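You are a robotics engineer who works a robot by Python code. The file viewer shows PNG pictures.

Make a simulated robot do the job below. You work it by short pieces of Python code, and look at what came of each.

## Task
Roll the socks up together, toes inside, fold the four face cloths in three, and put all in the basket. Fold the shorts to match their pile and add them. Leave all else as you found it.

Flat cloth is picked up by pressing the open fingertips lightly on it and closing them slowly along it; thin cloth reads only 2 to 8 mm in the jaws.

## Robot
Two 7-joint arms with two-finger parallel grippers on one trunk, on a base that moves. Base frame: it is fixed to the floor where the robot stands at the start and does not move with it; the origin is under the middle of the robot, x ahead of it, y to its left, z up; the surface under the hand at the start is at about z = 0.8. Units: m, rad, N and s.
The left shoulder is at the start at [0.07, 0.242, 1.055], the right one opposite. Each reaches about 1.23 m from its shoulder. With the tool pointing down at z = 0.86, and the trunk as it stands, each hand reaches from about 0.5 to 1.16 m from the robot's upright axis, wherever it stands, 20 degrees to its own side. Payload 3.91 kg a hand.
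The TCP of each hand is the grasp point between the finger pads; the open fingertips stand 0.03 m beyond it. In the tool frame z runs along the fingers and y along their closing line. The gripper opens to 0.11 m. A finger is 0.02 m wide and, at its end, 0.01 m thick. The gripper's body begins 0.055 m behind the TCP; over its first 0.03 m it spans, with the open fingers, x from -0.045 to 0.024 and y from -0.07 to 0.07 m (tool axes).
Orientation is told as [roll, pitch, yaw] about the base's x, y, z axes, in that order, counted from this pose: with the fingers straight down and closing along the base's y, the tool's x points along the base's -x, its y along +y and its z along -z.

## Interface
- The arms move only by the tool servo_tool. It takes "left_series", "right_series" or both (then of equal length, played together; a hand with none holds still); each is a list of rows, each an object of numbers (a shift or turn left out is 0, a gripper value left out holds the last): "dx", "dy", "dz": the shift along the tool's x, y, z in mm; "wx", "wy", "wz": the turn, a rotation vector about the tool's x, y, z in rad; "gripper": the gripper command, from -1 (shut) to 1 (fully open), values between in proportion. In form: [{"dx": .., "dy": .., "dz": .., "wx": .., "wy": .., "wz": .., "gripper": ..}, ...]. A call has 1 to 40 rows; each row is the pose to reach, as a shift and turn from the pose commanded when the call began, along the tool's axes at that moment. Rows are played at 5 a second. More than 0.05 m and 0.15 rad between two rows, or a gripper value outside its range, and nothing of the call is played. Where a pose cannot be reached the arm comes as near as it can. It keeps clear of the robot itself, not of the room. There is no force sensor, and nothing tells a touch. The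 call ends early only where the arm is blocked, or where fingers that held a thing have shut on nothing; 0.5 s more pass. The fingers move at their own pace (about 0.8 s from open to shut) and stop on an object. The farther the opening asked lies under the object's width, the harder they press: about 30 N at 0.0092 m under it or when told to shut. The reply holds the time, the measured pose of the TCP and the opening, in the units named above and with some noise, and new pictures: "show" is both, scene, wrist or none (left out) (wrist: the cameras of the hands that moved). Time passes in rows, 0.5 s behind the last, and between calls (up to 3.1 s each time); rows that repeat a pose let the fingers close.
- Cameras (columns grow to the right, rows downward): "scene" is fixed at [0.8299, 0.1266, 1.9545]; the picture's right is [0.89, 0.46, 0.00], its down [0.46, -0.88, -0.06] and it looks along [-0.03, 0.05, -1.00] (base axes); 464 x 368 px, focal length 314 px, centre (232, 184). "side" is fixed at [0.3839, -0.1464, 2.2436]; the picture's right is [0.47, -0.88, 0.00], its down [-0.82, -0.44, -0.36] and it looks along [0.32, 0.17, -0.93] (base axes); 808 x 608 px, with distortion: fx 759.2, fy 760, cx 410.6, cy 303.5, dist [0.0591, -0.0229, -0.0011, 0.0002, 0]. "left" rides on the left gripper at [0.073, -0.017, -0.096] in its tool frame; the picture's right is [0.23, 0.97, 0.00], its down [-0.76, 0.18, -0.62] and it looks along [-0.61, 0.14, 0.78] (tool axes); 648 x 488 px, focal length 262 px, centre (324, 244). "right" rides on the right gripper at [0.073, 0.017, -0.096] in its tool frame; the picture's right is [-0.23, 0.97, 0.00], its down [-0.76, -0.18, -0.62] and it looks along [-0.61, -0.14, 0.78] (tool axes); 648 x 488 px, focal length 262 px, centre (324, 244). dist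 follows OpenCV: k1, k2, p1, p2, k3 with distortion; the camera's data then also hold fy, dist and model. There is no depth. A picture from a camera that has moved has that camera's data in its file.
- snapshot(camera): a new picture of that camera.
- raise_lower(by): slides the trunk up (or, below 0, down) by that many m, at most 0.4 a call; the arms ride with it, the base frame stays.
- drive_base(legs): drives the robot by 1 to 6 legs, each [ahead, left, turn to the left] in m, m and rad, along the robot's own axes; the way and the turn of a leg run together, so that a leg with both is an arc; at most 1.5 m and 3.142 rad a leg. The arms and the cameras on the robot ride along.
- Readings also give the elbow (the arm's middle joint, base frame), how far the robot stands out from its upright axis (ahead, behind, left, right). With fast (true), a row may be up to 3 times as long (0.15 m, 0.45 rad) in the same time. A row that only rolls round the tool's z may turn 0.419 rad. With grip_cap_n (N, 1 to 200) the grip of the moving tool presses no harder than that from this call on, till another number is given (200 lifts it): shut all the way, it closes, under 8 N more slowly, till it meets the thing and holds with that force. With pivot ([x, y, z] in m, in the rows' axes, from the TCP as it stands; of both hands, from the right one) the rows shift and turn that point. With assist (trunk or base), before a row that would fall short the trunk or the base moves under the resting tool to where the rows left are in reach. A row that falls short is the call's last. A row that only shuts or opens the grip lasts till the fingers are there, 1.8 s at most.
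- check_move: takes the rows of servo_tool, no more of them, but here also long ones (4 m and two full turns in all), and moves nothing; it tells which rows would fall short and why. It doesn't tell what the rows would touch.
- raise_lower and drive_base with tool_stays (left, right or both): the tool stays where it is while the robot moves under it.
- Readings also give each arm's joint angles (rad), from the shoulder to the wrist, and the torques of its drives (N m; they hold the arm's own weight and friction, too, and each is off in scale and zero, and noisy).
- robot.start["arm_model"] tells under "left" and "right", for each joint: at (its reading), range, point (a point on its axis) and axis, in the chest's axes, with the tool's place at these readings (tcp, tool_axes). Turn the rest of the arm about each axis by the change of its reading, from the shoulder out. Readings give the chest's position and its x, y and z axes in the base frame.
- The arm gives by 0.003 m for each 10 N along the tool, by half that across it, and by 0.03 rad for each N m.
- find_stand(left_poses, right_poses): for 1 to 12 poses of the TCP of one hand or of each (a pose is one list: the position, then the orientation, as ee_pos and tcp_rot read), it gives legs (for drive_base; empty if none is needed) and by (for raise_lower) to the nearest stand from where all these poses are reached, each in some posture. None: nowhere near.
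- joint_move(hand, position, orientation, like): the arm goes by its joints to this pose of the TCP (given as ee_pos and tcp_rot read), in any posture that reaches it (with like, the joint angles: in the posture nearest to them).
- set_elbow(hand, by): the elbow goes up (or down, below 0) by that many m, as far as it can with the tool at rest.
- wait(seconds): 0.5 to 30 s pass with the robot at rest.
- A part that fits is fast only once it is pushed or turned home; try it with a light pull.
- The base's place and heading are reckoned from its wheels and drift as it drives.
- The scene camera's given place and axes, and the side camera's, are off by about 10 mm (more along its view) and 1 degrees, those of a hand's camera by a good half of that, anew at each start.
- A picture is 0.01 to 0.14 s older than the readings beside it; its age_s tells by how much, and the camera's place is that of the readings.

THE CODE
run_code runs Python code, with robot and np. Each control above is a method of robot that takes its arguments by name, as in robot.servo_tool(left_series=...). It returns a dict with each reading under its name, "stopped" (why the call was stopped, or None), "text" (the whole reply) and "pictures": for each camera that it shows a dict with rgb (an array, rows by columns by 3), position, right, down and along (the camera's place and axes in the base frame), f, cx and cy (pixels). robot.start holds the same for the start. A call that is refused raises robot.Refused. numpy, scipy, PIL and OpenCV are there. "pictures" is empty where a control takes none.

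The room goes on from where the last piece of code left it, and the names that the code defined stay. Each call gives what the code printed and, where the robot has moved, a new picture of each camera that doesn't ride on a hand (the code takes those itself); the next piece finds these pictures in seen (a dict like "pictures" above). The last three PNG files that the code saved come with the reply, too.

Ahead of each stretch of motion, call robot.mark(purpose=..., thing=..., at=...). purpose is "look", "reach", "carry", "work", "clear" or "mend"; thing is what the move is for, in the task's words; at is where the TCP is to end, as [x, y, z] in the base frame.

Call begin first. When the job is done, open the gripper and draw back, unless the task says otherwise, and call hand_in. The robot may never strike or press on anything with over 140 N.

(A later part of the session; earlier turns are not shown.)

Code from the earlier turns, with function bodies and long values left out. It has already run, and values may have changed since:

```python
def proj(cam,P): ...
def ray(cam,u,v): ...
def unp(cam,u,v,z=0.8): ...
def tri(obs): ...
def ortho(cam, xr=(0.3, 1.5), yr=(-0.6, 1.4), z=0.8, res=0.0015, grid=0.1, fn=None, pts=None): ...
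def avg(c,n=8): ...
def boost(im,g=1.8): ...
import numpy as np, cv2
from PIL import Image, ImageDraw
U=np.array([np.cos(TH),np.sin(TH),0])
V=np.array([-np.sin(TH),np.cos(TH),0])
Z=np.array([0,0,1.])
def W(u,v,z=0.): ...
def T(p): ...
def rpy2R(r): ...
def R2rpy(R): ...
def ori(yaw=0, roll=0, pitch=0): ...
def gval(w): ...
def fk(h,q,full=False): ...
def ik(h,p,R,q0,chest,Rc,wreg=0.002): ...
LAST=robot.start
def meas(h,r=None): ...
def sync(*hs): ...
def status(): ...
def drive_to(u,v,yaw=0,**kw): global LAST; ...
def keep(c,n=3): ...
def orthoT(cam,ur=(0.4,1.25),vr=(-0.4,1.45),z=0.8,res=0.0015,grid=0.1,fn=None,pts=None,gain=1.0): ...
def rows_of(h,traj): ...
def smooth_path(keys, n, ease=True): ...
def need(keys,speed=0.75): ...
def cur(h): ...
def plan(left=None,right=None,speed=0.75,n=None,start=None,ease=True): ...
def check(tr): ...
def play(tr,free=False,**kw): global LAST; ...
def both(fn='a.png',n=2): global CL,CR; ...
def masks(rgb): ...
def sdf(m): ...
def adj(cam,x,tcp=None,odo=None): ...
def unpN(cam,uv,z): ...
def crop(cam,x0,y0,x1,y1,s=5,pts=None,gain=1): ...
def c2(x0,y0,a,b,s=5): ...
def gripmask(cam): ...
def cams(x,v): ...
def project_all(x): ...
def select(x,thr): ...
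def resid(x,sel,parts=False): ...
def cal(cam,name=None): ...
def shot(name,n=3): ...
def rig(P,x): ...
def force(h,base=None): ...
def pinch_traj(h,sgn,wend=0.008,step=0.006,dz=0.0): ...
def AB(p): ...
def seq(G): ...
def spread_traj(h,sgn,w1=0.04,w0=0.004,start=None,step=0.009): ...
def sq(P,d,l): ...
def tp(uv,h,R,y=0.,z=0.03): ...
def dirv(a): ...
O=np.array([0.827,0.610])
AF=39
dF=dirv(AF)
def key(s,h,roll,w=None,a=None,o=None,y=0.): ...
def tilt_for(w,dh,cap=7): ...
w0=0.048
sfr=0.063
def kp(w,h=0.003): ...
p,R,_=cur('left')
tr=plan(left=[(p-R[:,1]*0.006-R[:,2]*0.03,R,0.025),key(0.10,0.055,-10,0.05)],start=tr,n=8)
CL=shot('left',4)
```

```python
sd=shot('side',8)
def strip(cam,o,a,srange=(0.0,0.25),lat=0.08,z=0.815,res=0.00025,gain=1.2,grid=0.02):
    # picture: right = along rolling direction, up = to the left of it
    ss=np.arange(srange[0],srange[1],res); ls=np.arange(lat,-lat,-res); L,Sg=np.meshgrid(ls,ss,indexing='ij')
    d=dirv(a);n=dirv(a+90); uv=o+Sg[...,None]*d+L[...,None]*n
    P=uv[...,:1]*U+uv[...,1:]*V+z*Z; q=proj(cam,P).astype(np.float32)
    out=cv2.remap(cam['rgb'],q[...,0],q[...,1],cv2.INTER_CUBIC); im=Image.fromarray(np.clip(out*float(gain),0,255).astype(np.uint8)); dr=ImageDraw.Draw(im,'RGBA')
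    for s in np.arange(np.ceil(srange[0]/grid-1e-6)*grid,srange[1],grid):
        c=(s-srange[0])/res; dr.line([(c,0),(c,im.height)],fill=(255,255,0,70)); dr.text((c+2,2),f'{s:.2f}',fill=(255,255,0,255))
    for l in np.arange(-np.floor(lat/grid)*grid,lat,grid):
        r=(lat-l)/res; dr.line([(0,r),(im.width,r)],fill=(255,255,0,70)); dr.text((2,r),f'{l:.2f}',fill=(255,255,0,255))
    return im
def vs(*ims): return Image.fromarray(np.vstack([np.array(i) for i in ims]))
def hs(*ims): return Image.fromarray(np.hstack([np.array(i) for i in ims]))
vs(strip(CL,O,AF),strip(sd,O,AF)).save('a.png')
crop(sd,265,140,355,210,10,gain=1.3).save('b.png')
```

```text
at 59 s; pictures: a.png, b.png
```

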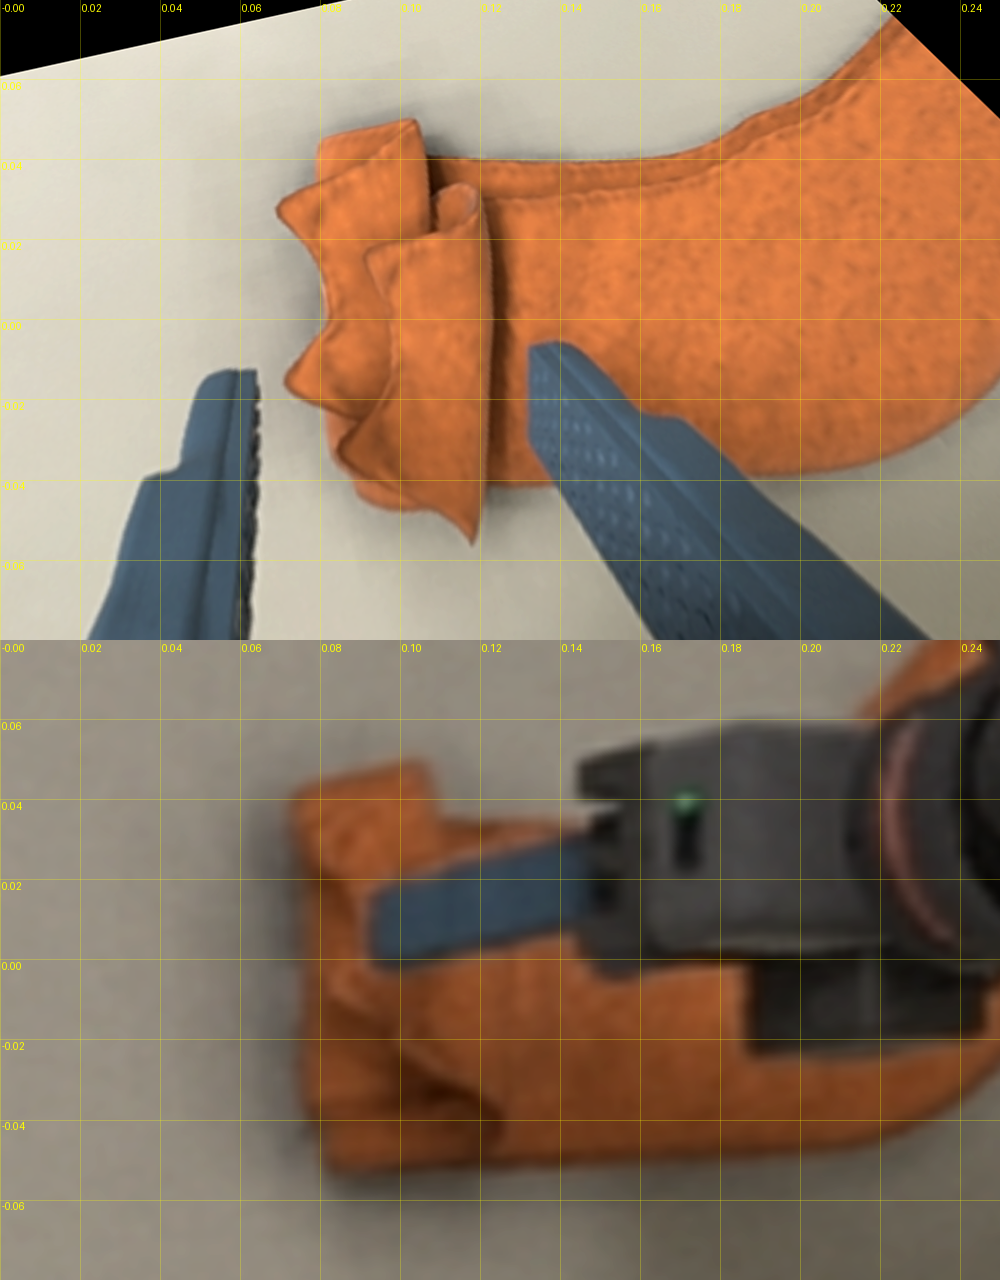

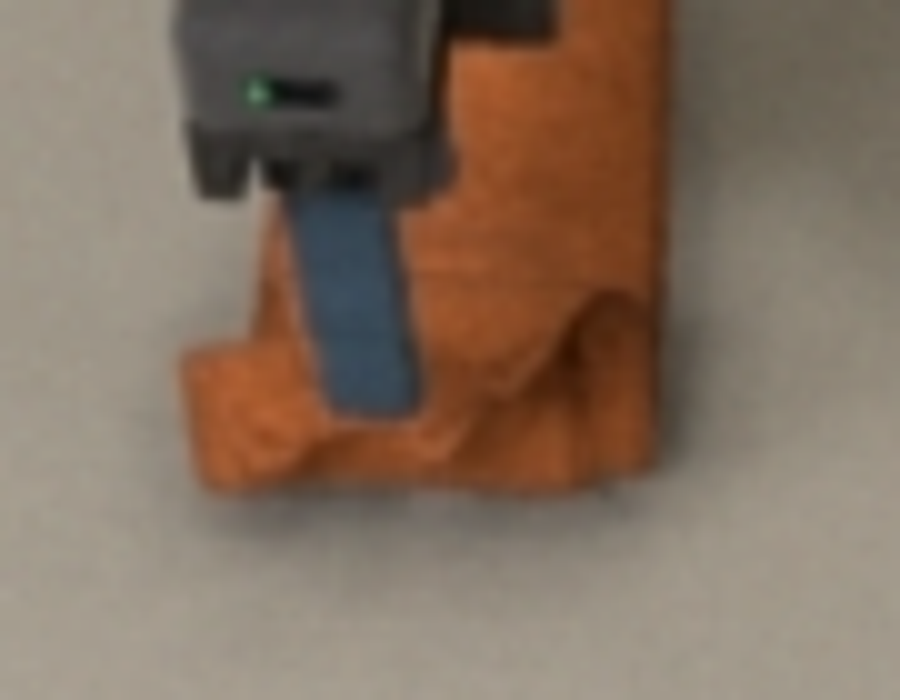

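```python
O=O+dirv(AF+90)*(-0.003)
def rear_key(s,h,roll,w,wa=None,a=None,o=None):
    # pose with the rear fingertip's inner corner at s, and its lowest point h above the table
    wa=w if wa is None else wa
    return key(s,h+max(0,np.sin(np.radians(roll)))*0.008,roll,w,a,o,y=-wa/2)
robot.mark(purpose='work',thing='socks',at=W(*(O+dF*0.15),0.84).tolist())
tr=plan(left=[rear_key(0.052,0.035,30,0.05),rear_key(0.066,0.001,35,0.05)],speed=0.7)
n=6
tr['left']+=[rear_key(0.066+0.028*(i+1)/n,0.001,35,0.05-0.036*(i+1)/n) for i in range(n)]
p,R,w=tr['left'][-1]; tr['left']+=[(p,R,0.0),(p,R,0.0)]
check(tr); play(tr); status()
CL=shot('left',4); crop(CL,180,40,500,280,3,gain=1.1).save('a.png')
```

```text
every row is in reach
left T [0.893 0.659 0.835] err mm [ 0.3 -0.3  0.5] rot err [ 0.003 -0.002  0.004] w 0.0069 q [ 1.89  0.41 -2.05  1.97  1.2  -1.52  0.7 ]
right T [0.74  0.199 0.999] err mm [-0.   0.1 -0.8] rot err [0. 0. 0.] w 0.0406 q [ 1.85  1.32 -1.59  2.17 -1.37  1.74 -2.28]
clock 62.8 stopped None chest [0.16  0.611 1.055]
at 63 s; pictures: scene, side, a.png
```

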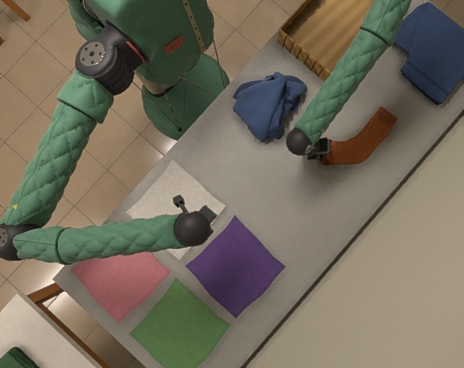

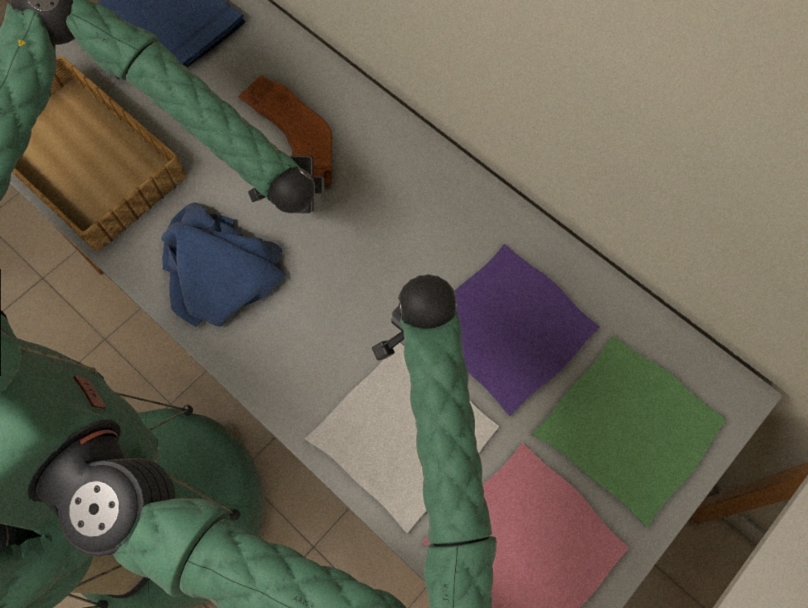

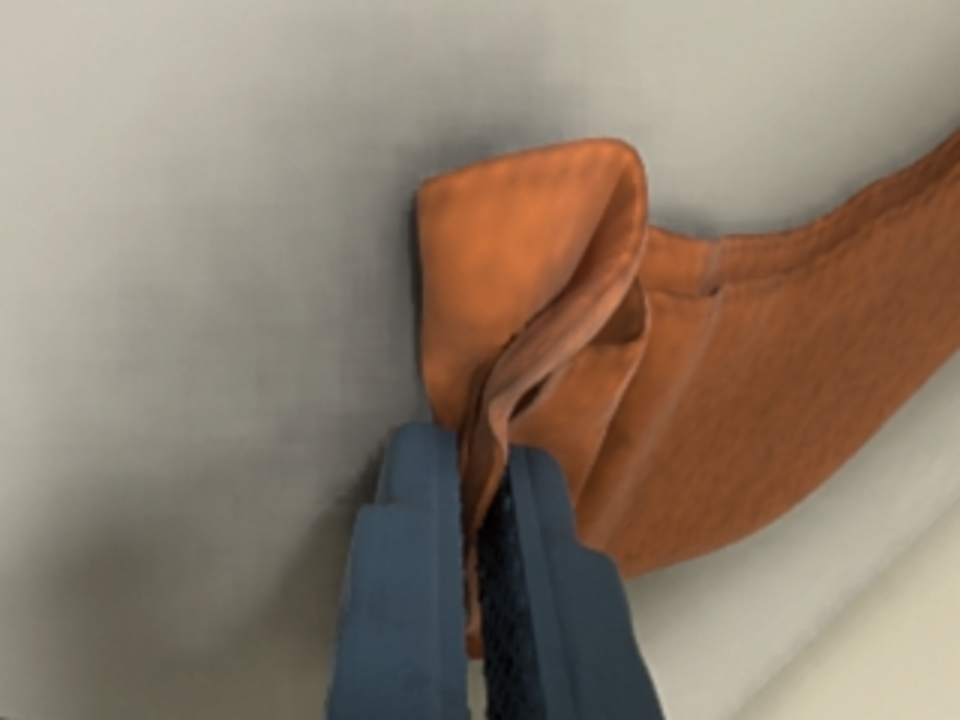

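```python
tr=plan(left=[key(0.103,0.024,15),key(0.12,0.036,-10),key(0.138,0.033,-33),key(0.152,0.02,-52)],speed=0.85)
check(tr); play(tr); status()
CL=shot('left',4); crop(CL,180,40,500,280,3,gain=1.1).save('a.png')
def release(s,h,w1=0.05,roll=10,wo=0.024,a=None,o=None,back=0.03):
    p,R,_=cur('left'); wa=LAST['left_gripper_width']; sh=-R[:,1]*(wo-wa)/2
    tr={'left':[(p+sh,R,wo),(p+sh,R,wo)]}
    tr=plan(left=[(p+sh-R[:,2]*back,R,wo+0.004),key(s,h,roll,w1,a,o)],start=tr,speed=0.85)
    play(tr,free=True)
release(0.14,0.06,0.05,0)
CL=shot('left',4); crop(CL,160,30,480,270,3,gain=1.1).save('b.png')
sd=shot('side',6); vs(strip(CL,O,AF,(0.05,0.3)),strip(sd,O,AF,(0.05,0.3))).save('c.png')
```

```text
every row is in reach
Traceback (most recent call last):
  File "code33", line 3, in <module>
    check(tr); play(tr); status()
               ~~~~^^^^
  File "code7", line 60, in play
    LAST=robot.servo_tool(**{h+'_series':rows_of(h,t) for h,t in part.items()},**kw)
Refused: row 6 steps farther than a row can; nothing moved
at 63 s; pictures: scene, side
```

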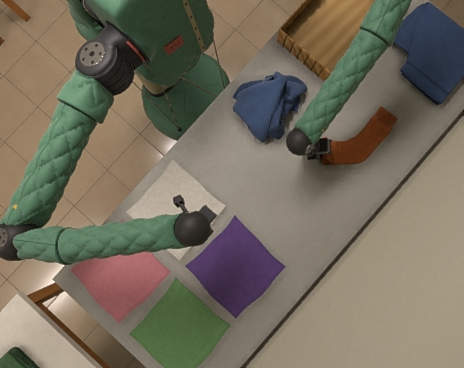

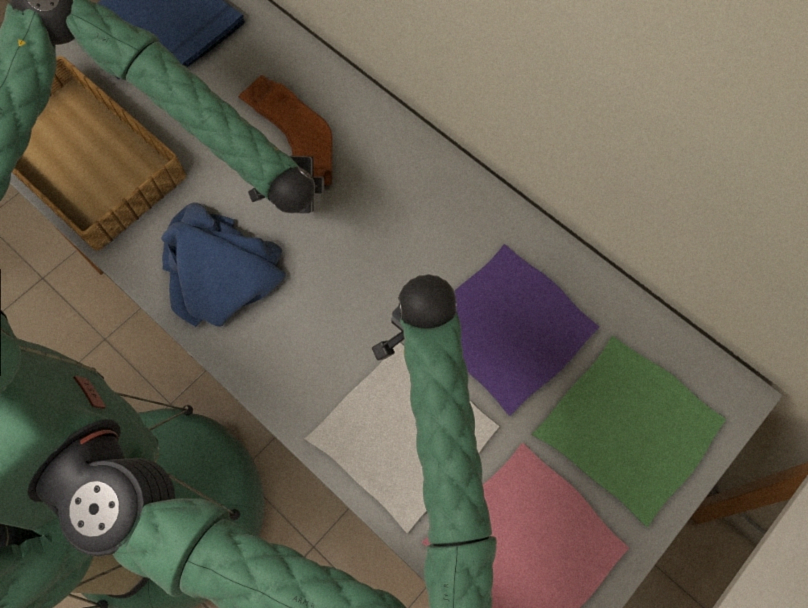

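```python
tr=plan(left=[key(0.103,0.024,15),key(0.12,0.036,-10),key(0.138,0.033,-33),key(0.152,0.02,-52)],speed=0.79)
play(tr); status()
CL=shot('left',4); crop(CL,180,40,500,280,3,gain=1.1).save('a.png')
def release(s,h,w1=0.05,roll=10,wo=0.024,a=None,o=None,back=0.03):
    p,R,_=cur('left'); wa=LAST['left_gripper_width']; sh=-R[:,1]*(wo-wa)/2
    tr={'left':[(p+sh,R,wo),(p+sh,R,wo)]}
    tr=plan(left=[(p+sh-R[:,2]*back,R,wo+0.004),key(s,h,roll,w1,a,o)],start=tr,speed=0.79)
    play(tr,free=True)
release(0.14,0.06,0.05,0)
CL=shot('left',4); crop(CL,160,30,480,270,3,gain=1.1).save('b.png')
sd=shot('side',6); vs(strip(CL,O,AF,(0.05,0.3)),strip(sd,O,AF,(0.05,0.3))).save('c.png')
```

```text
left T [0.965 0.719 0.838] err mm [-0.1  0.3 -0.7] rot err [-0.002  0.    -0.   ] w 0.005 q [ 1.5   0.6  -1.62  1.36  2.43 -1.6  -0.17]
right T [0.739 0.199 0.999] err mm [-0.3  0.  -0.6] rot err [0. 0. 0.] w 0.0406 q [ 1.87  1.33 -1.6   2.17 -1.37  1.74 -2.28]
clock 66.1 stopped None chest [0.161 0.612 1.054]
left T [0.937 0.695 0.89 ] err mm [-0.6 -0.6 -0.4] rot err [-0.001 -0.003 -0.002] w 0.05 q [ 1.82  0.59 -1.84  1.75  1.74 -1.4   0.23]
right T [0.74  0.199 0.999] err mm [-0.2 -0.  -0.7] rot err [0. 0. 0.] w 0.0406 q [ 1.87  1.32 -1.6   2.17 -1.37  1.74 -2.28]
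clock 68.7 stopped None chest [0.161 0.611 1.054]
at 69 s; pictures: scene, side, a.png, b.png, c.png
```

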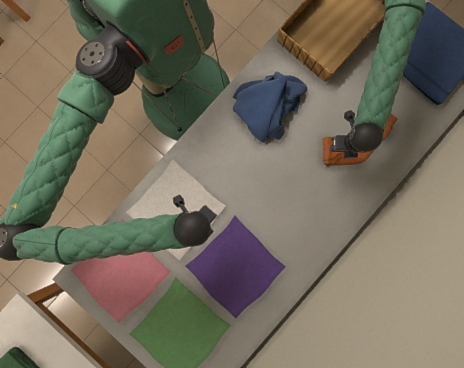

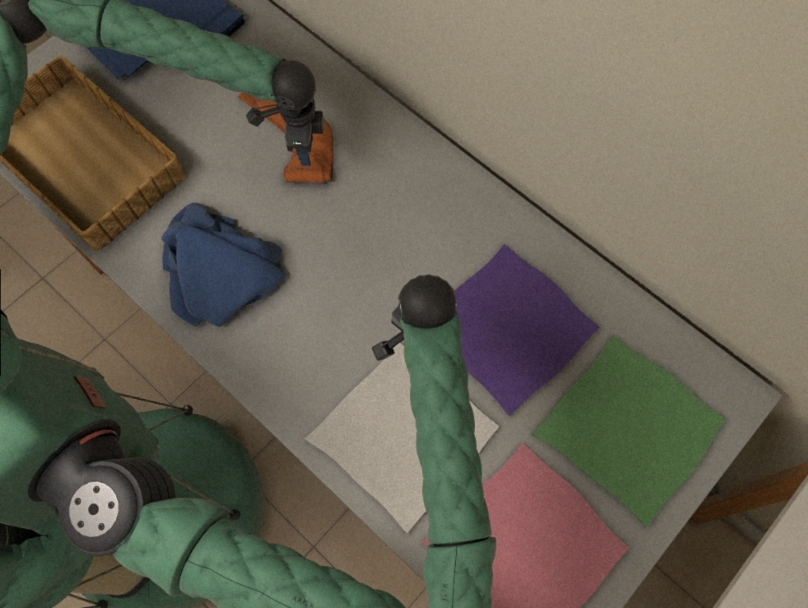

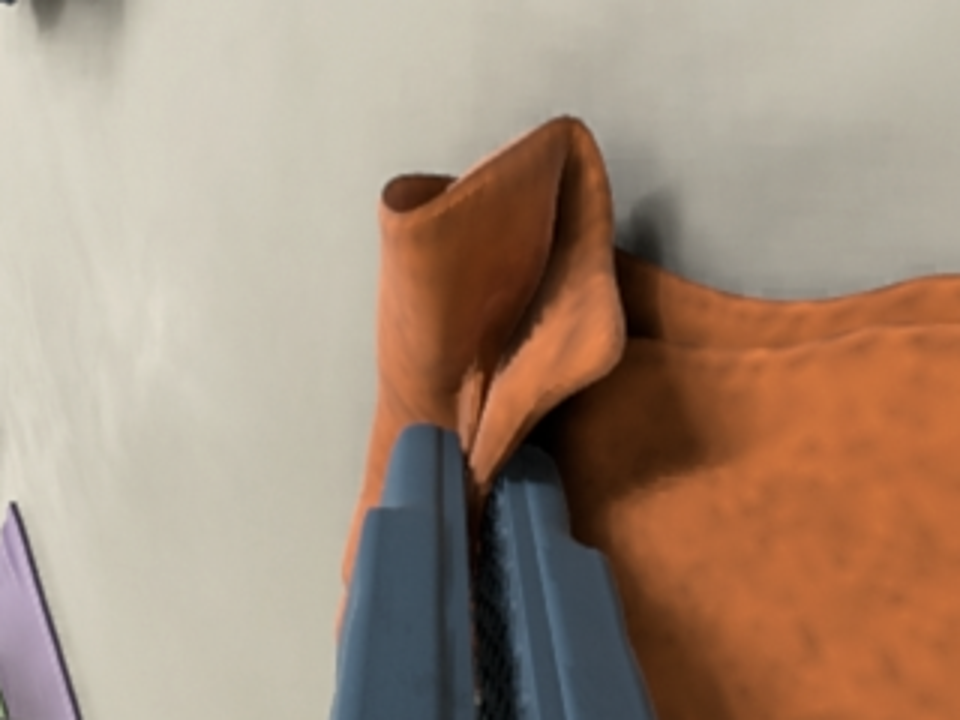

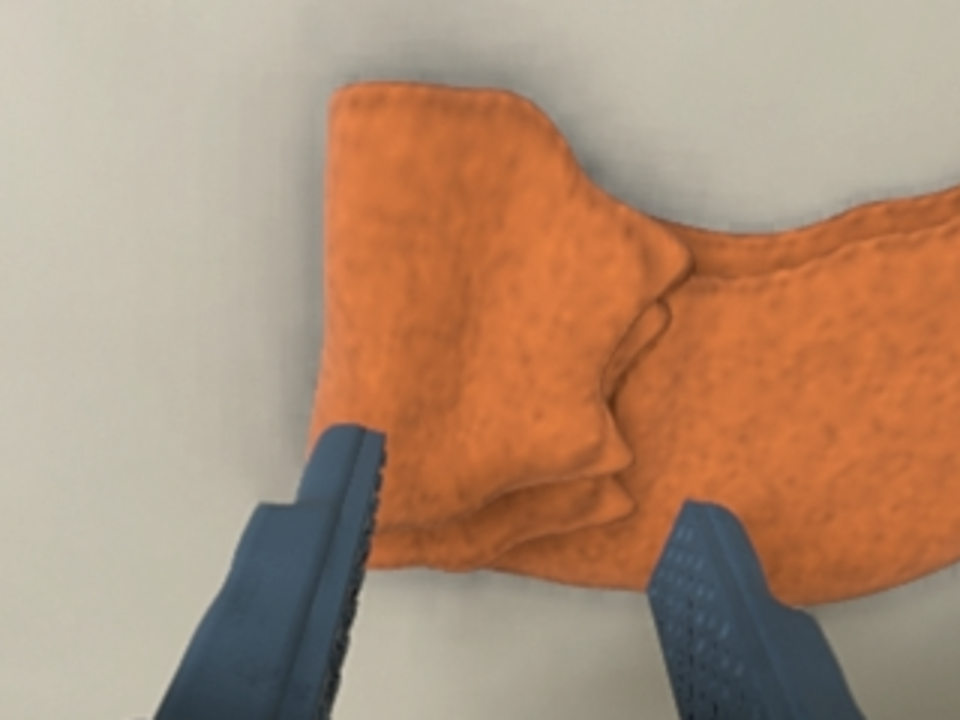

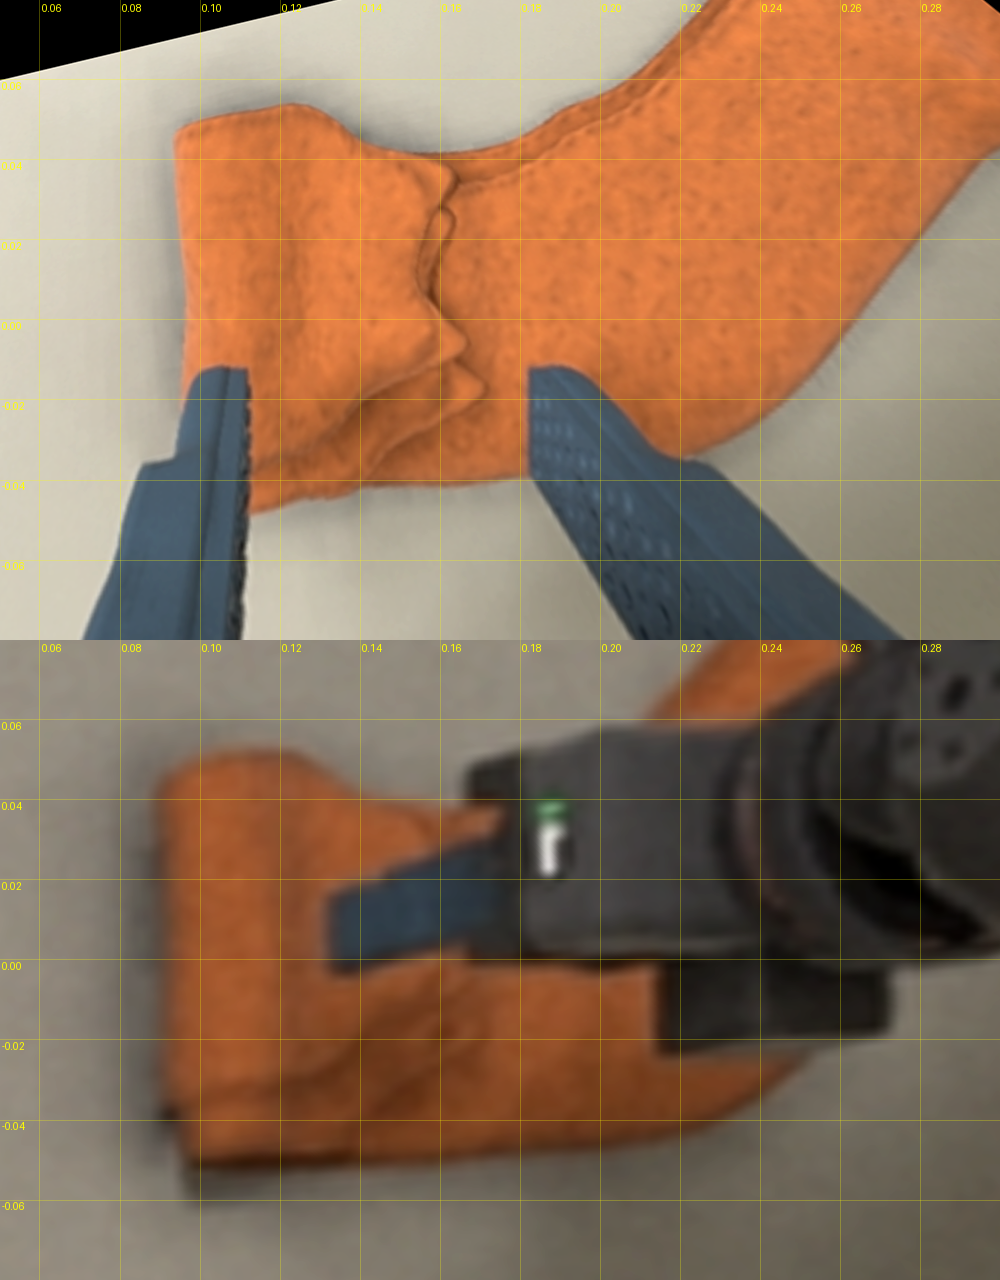

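```python
O=O+dirv(AF+90)*(0.003)
sr=0.080
def kq(w,h=0.0075): return key(sr,h,0,w,y=-w/2)
tr=plan(left=[kq(0.094,0.035),kq(0.094)],n=6)
tr['left']+=[kq(w) for w in np.arange(0.087,0.05,-0.007)]
play(tr); status()
CL=shot('left',4); crop(CL,160,30,480,270,3,gain=1.1).save('a.png')
```

```text
left T [0.91  0.678 0.838] err mm [0.2 1.  0.2] rot err [ 0.003 -0.002  0.005] w 0.0518 q [ 1.77  0.58 -1.86  1.81  1.68 -1.35  0.32]
right T [0.74  0.199 0.999] err mm [-0.1  0.1 -0.7] rot err [0. 0. 0.] w 0.0406 q [ 1.87  1.32 -1.61  2.17 -1.37  1.74 -2.28]
clock 71.4 stopped None chest [0.161 0.611 1.054]
at 72 s; pictures: scene, side, a.png
```

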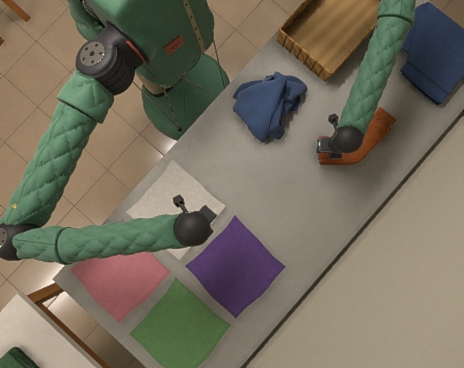

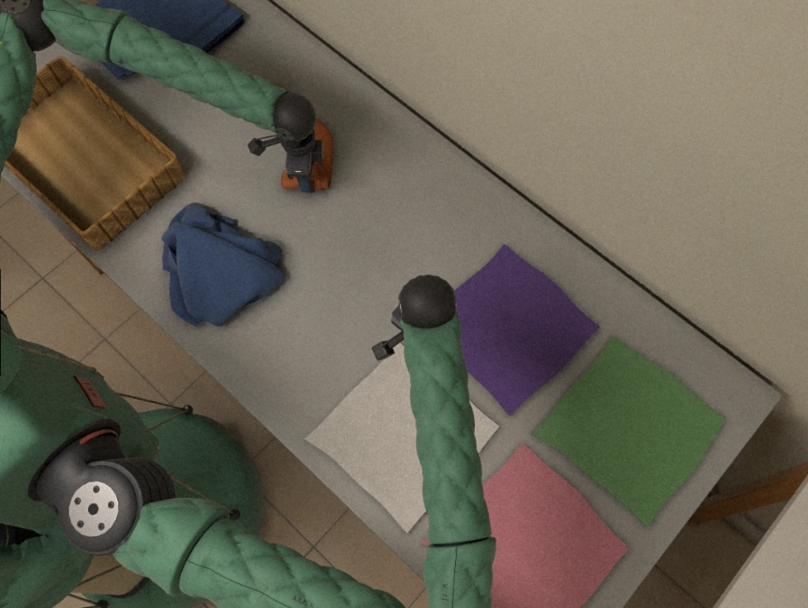

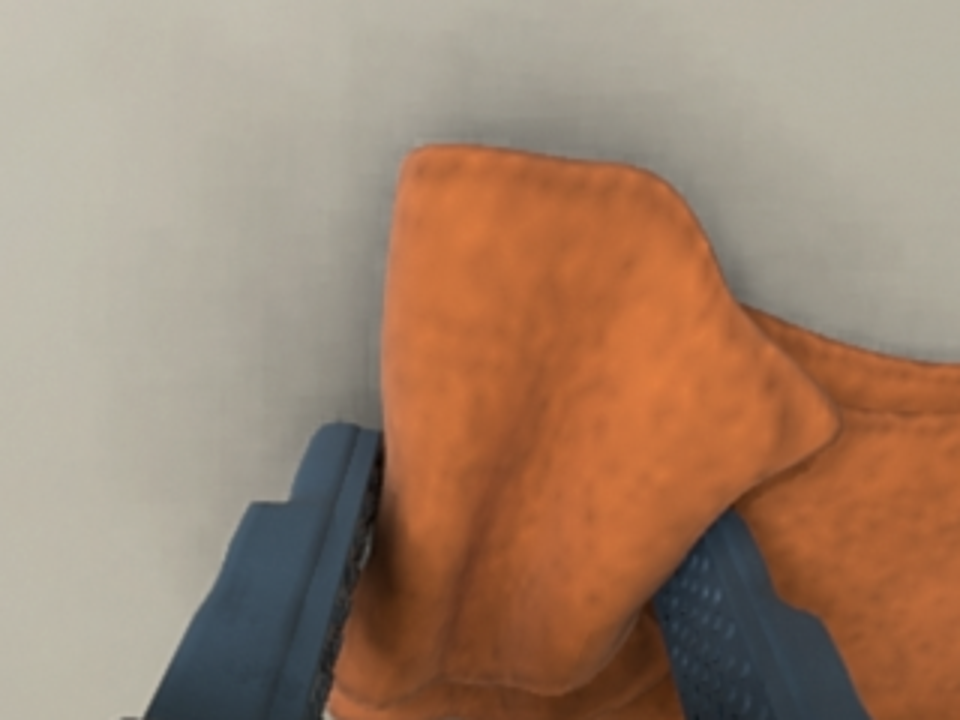

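```python
CL=shot('left',6); crop(CL,180,60,500,330,4,gain=1.1).save('a.png')
sd=shot('side',10); crop(sd,265,140,355,210,10,gain=1.4).save('b.png')
sc=shot('scene',10); crop(sc,305,125,365,175,14,gain=1.4).save('c.png')
```

```text
at 72 s; pictures: a.png, b.png, c.png
```

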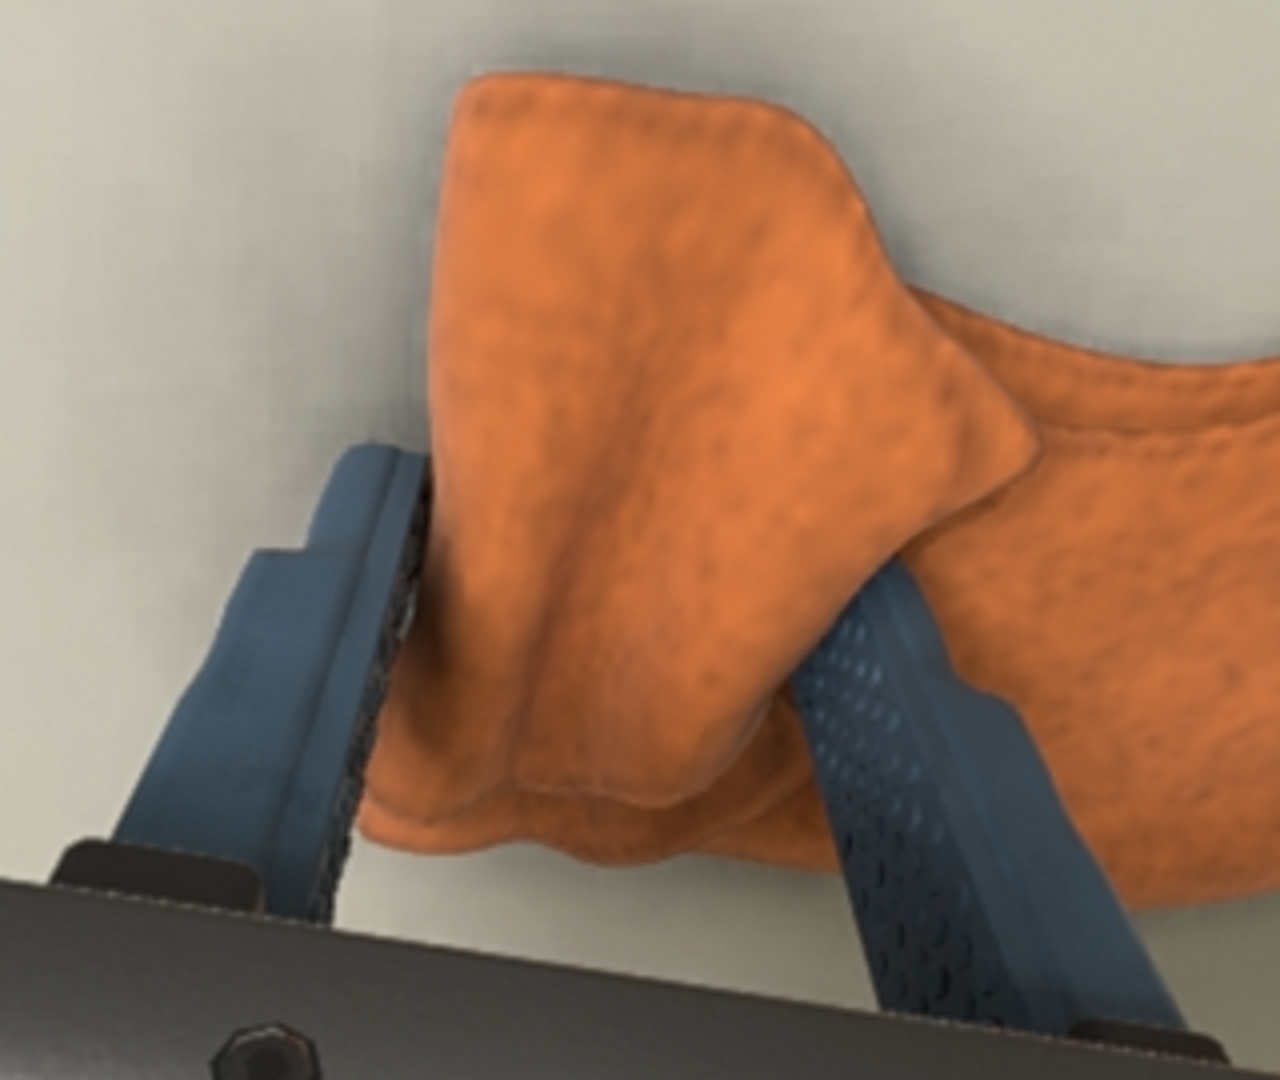

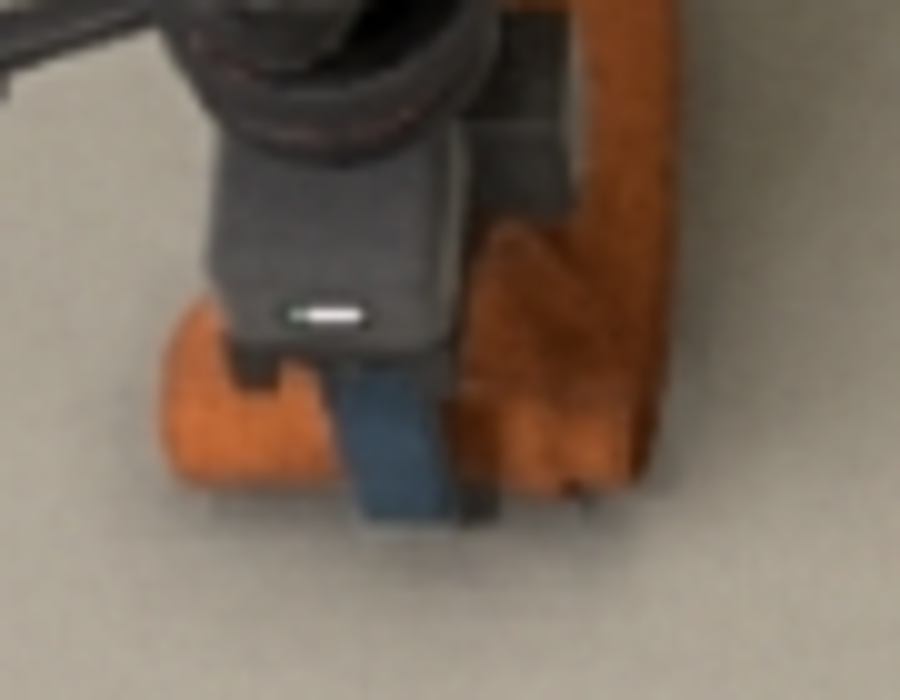

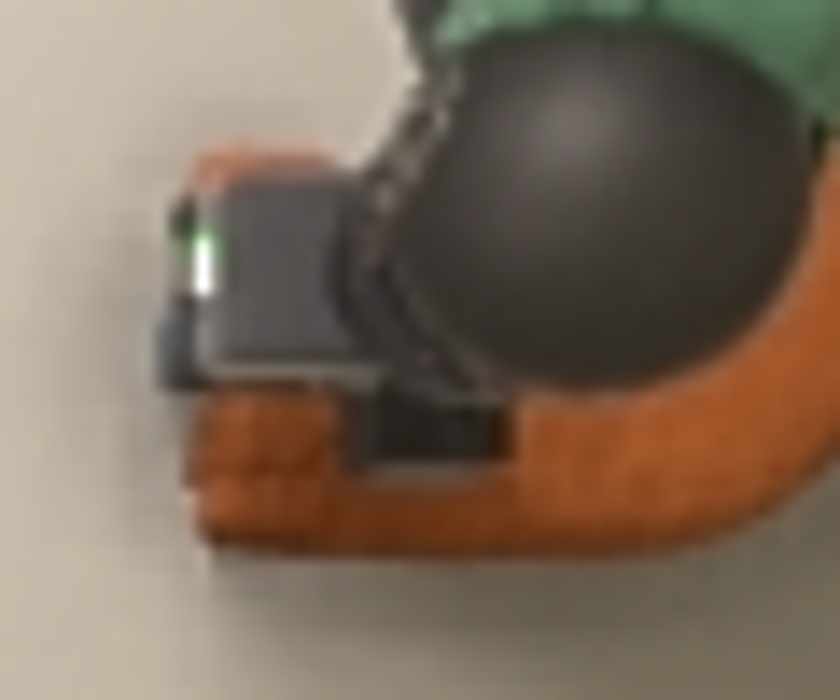

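```python
tr={'left':[kq(w) for w in [0.045,0.038,0.031,0.024]]}
play(tr); status()
CL=shot('left',4); crop(CL,180,60,500,330,4,gain=1.1).save('a.png')
sd=shot('side',6); crop(sd,265,140,355,210,10,gain=1.4).save('b.png')
```

```text
left T [0.899 0.669 0.837] err mm [ 1.   0.9 -0.4] rot err [ 0.006 -0.001  0.007] w 0.0241 q [ 1.78  0.57 -1.87  1.83  1.68 -1.35  0.34]
right T [0.74  0.199 0.999] err mm [ 0.1  0.  -0.7] rot err [0. 0. 0.] w 0.0406 q [ 1.87  1.32 -1.61  2.17 -1.37  1.74 -2.28]
clock 72.8 stopped None chest [0.161 0.611 1.055]
at 73 s; pictures: scene, side, a.png, b.png
```

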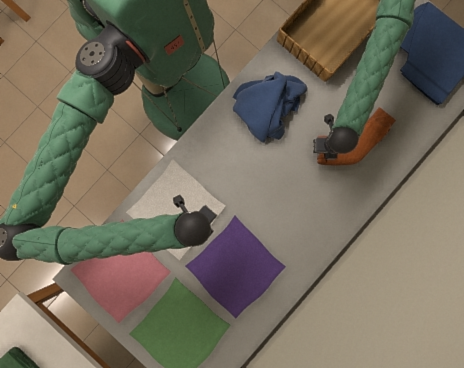

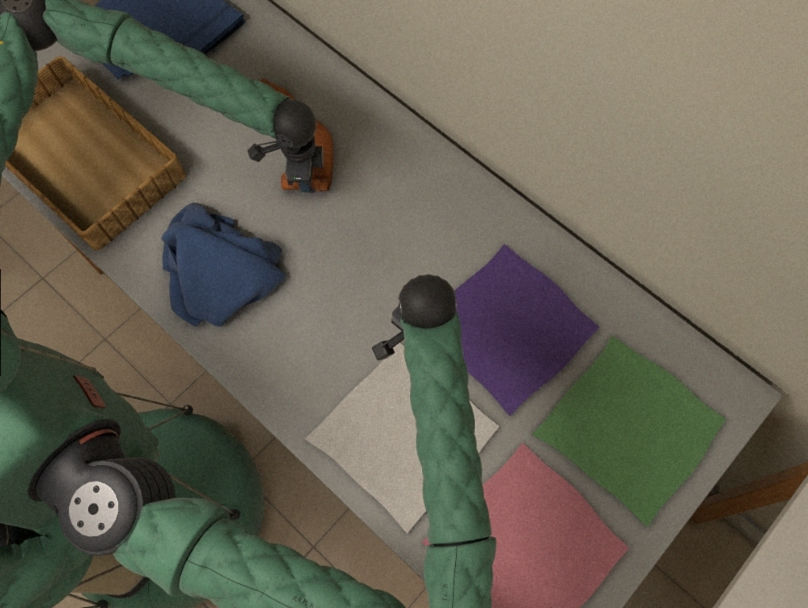

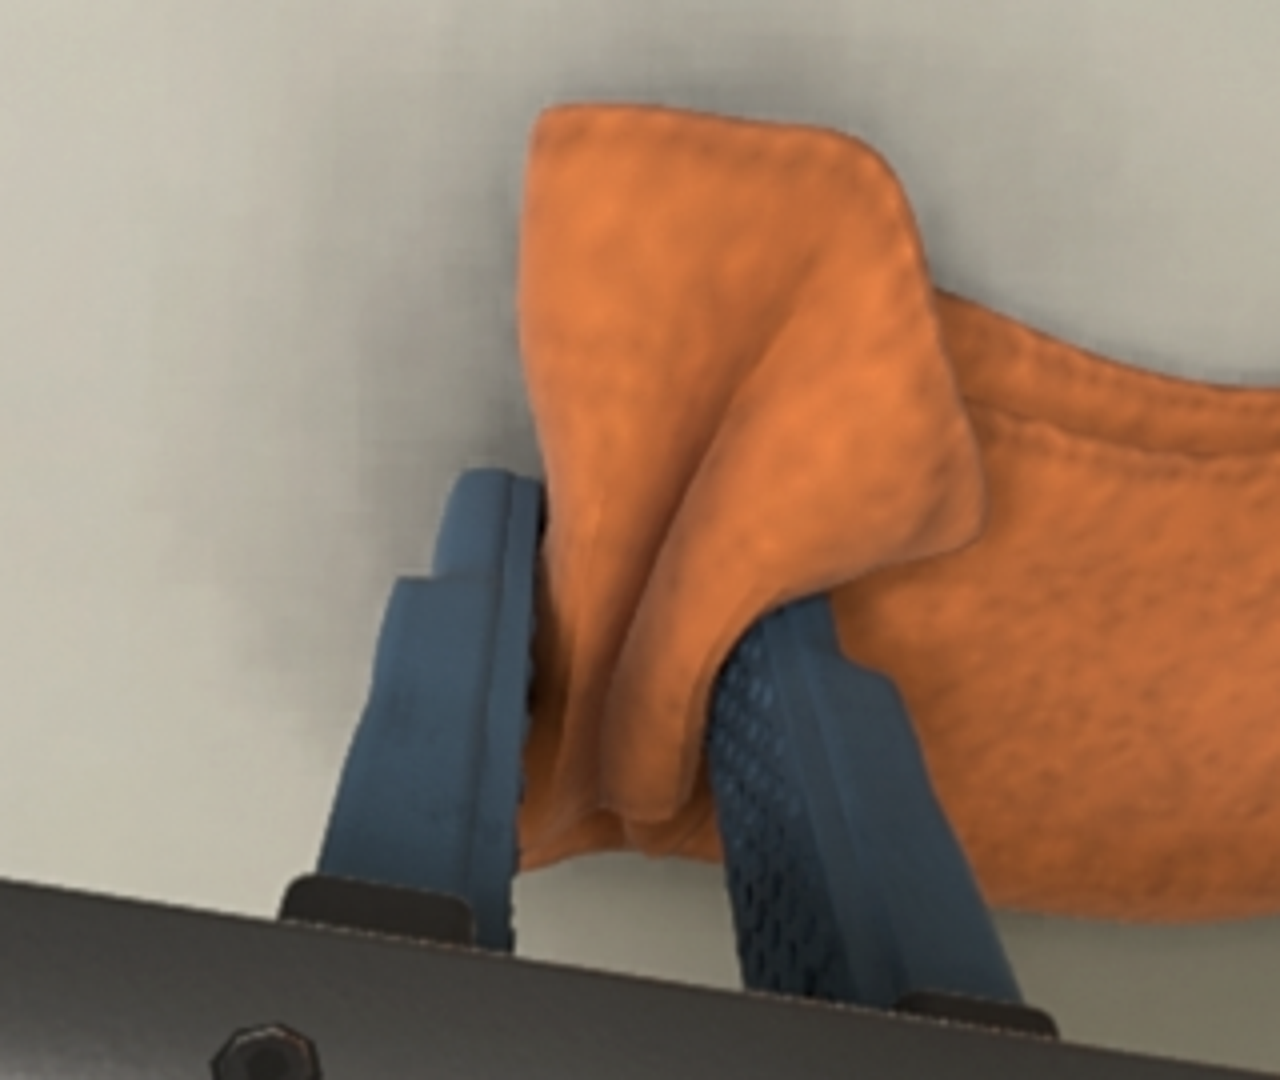

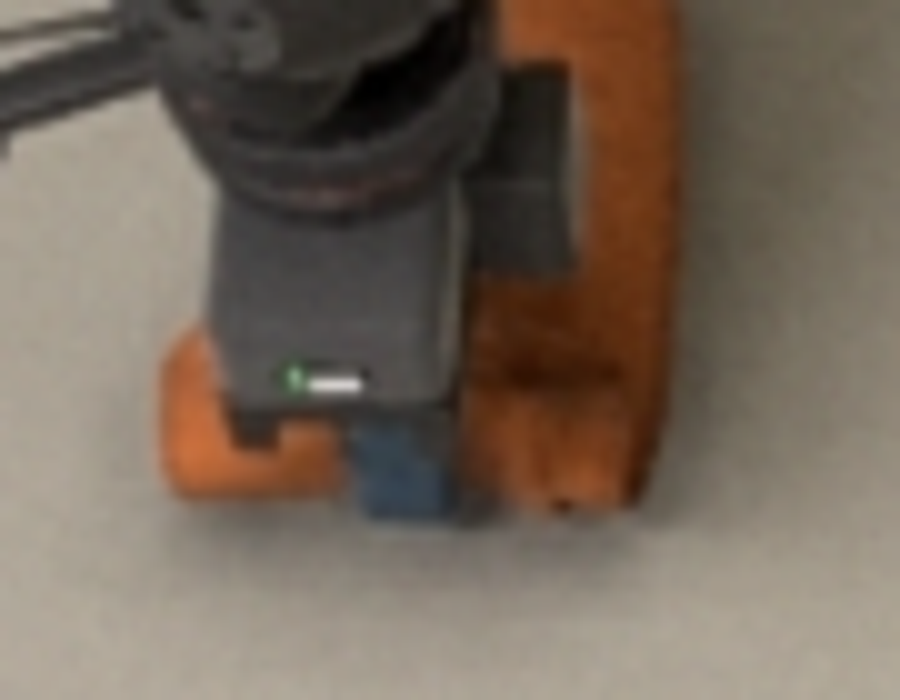

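```python
tr={'left':[key(0.088,0.007,0,0.012),key(0.088,0.007,0,0.0),key(0.088,0.007,0,0.0)]}
tr=plan(left=[key(0.094,0.018,-20),key(0.108,0.023,-42),key(0.12,0.02,-55)],start=tr,speed=0.79)
play(tr); status()
CL=shot('left',4); crop(CL,180,40,500,280,3,gain=1.1).save('a.png')
release(0.10,0.06,0.05,15,wo=0.028)
def look(srange=(0.05,0.3),a=None,o=None,z=0.815):
    global CL,sd
    a=AF if a is None else a; o=O if o is None else o
    CL=shot('left',4); crop(CL,160,30,520,300,3,gain=1.1).save('b.png')
    sd=shot('side',6); vs(strip(CL,o,a,srange,z=z),strip(sd,o,a,srange,z=z)).save('c.png')
look()
```

```text
left T [0.941 0.702 0.837] err mm [ 1.1  0.6 -0. ] rot err [0.002 0.001 0.004] w 0.0083 q [ 1.47  0.61 -1.61  1.42  2.46 -1.57 -0.13]
right T [0.74  0.199 0.999] err mm [ 0.   0.  -0.8] rot err [0. 0. 0.] w 0.0406 q [ 1.87  1.33 -1.61  2.17 -1.37  1.74 -2.28]
clock 76.1 stopped None chest [0.162 0.612 1.054]
left T [0.899 0.668 0.889] err mm [ 0.8 -0.4  0.2] rot err [0.003 0.001 0.004] w 0.0493 q [ 1.89  0.53 -1.91  1.9   1.53 -1.43  0.46]
right T [0.74  0.199 0.999] err mm [-0.  -0.2 -0.8] rot err [0. 0. 0.] w 0.0406 q [ 1.86  1.32 -1.59  2.17 -1.37  1.74 -2.28]
clock 79.2 stopped None chest [0.161 0.611 1.055]
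at 79 s; pictures: scene, side, a.png, b.png, c.png
```

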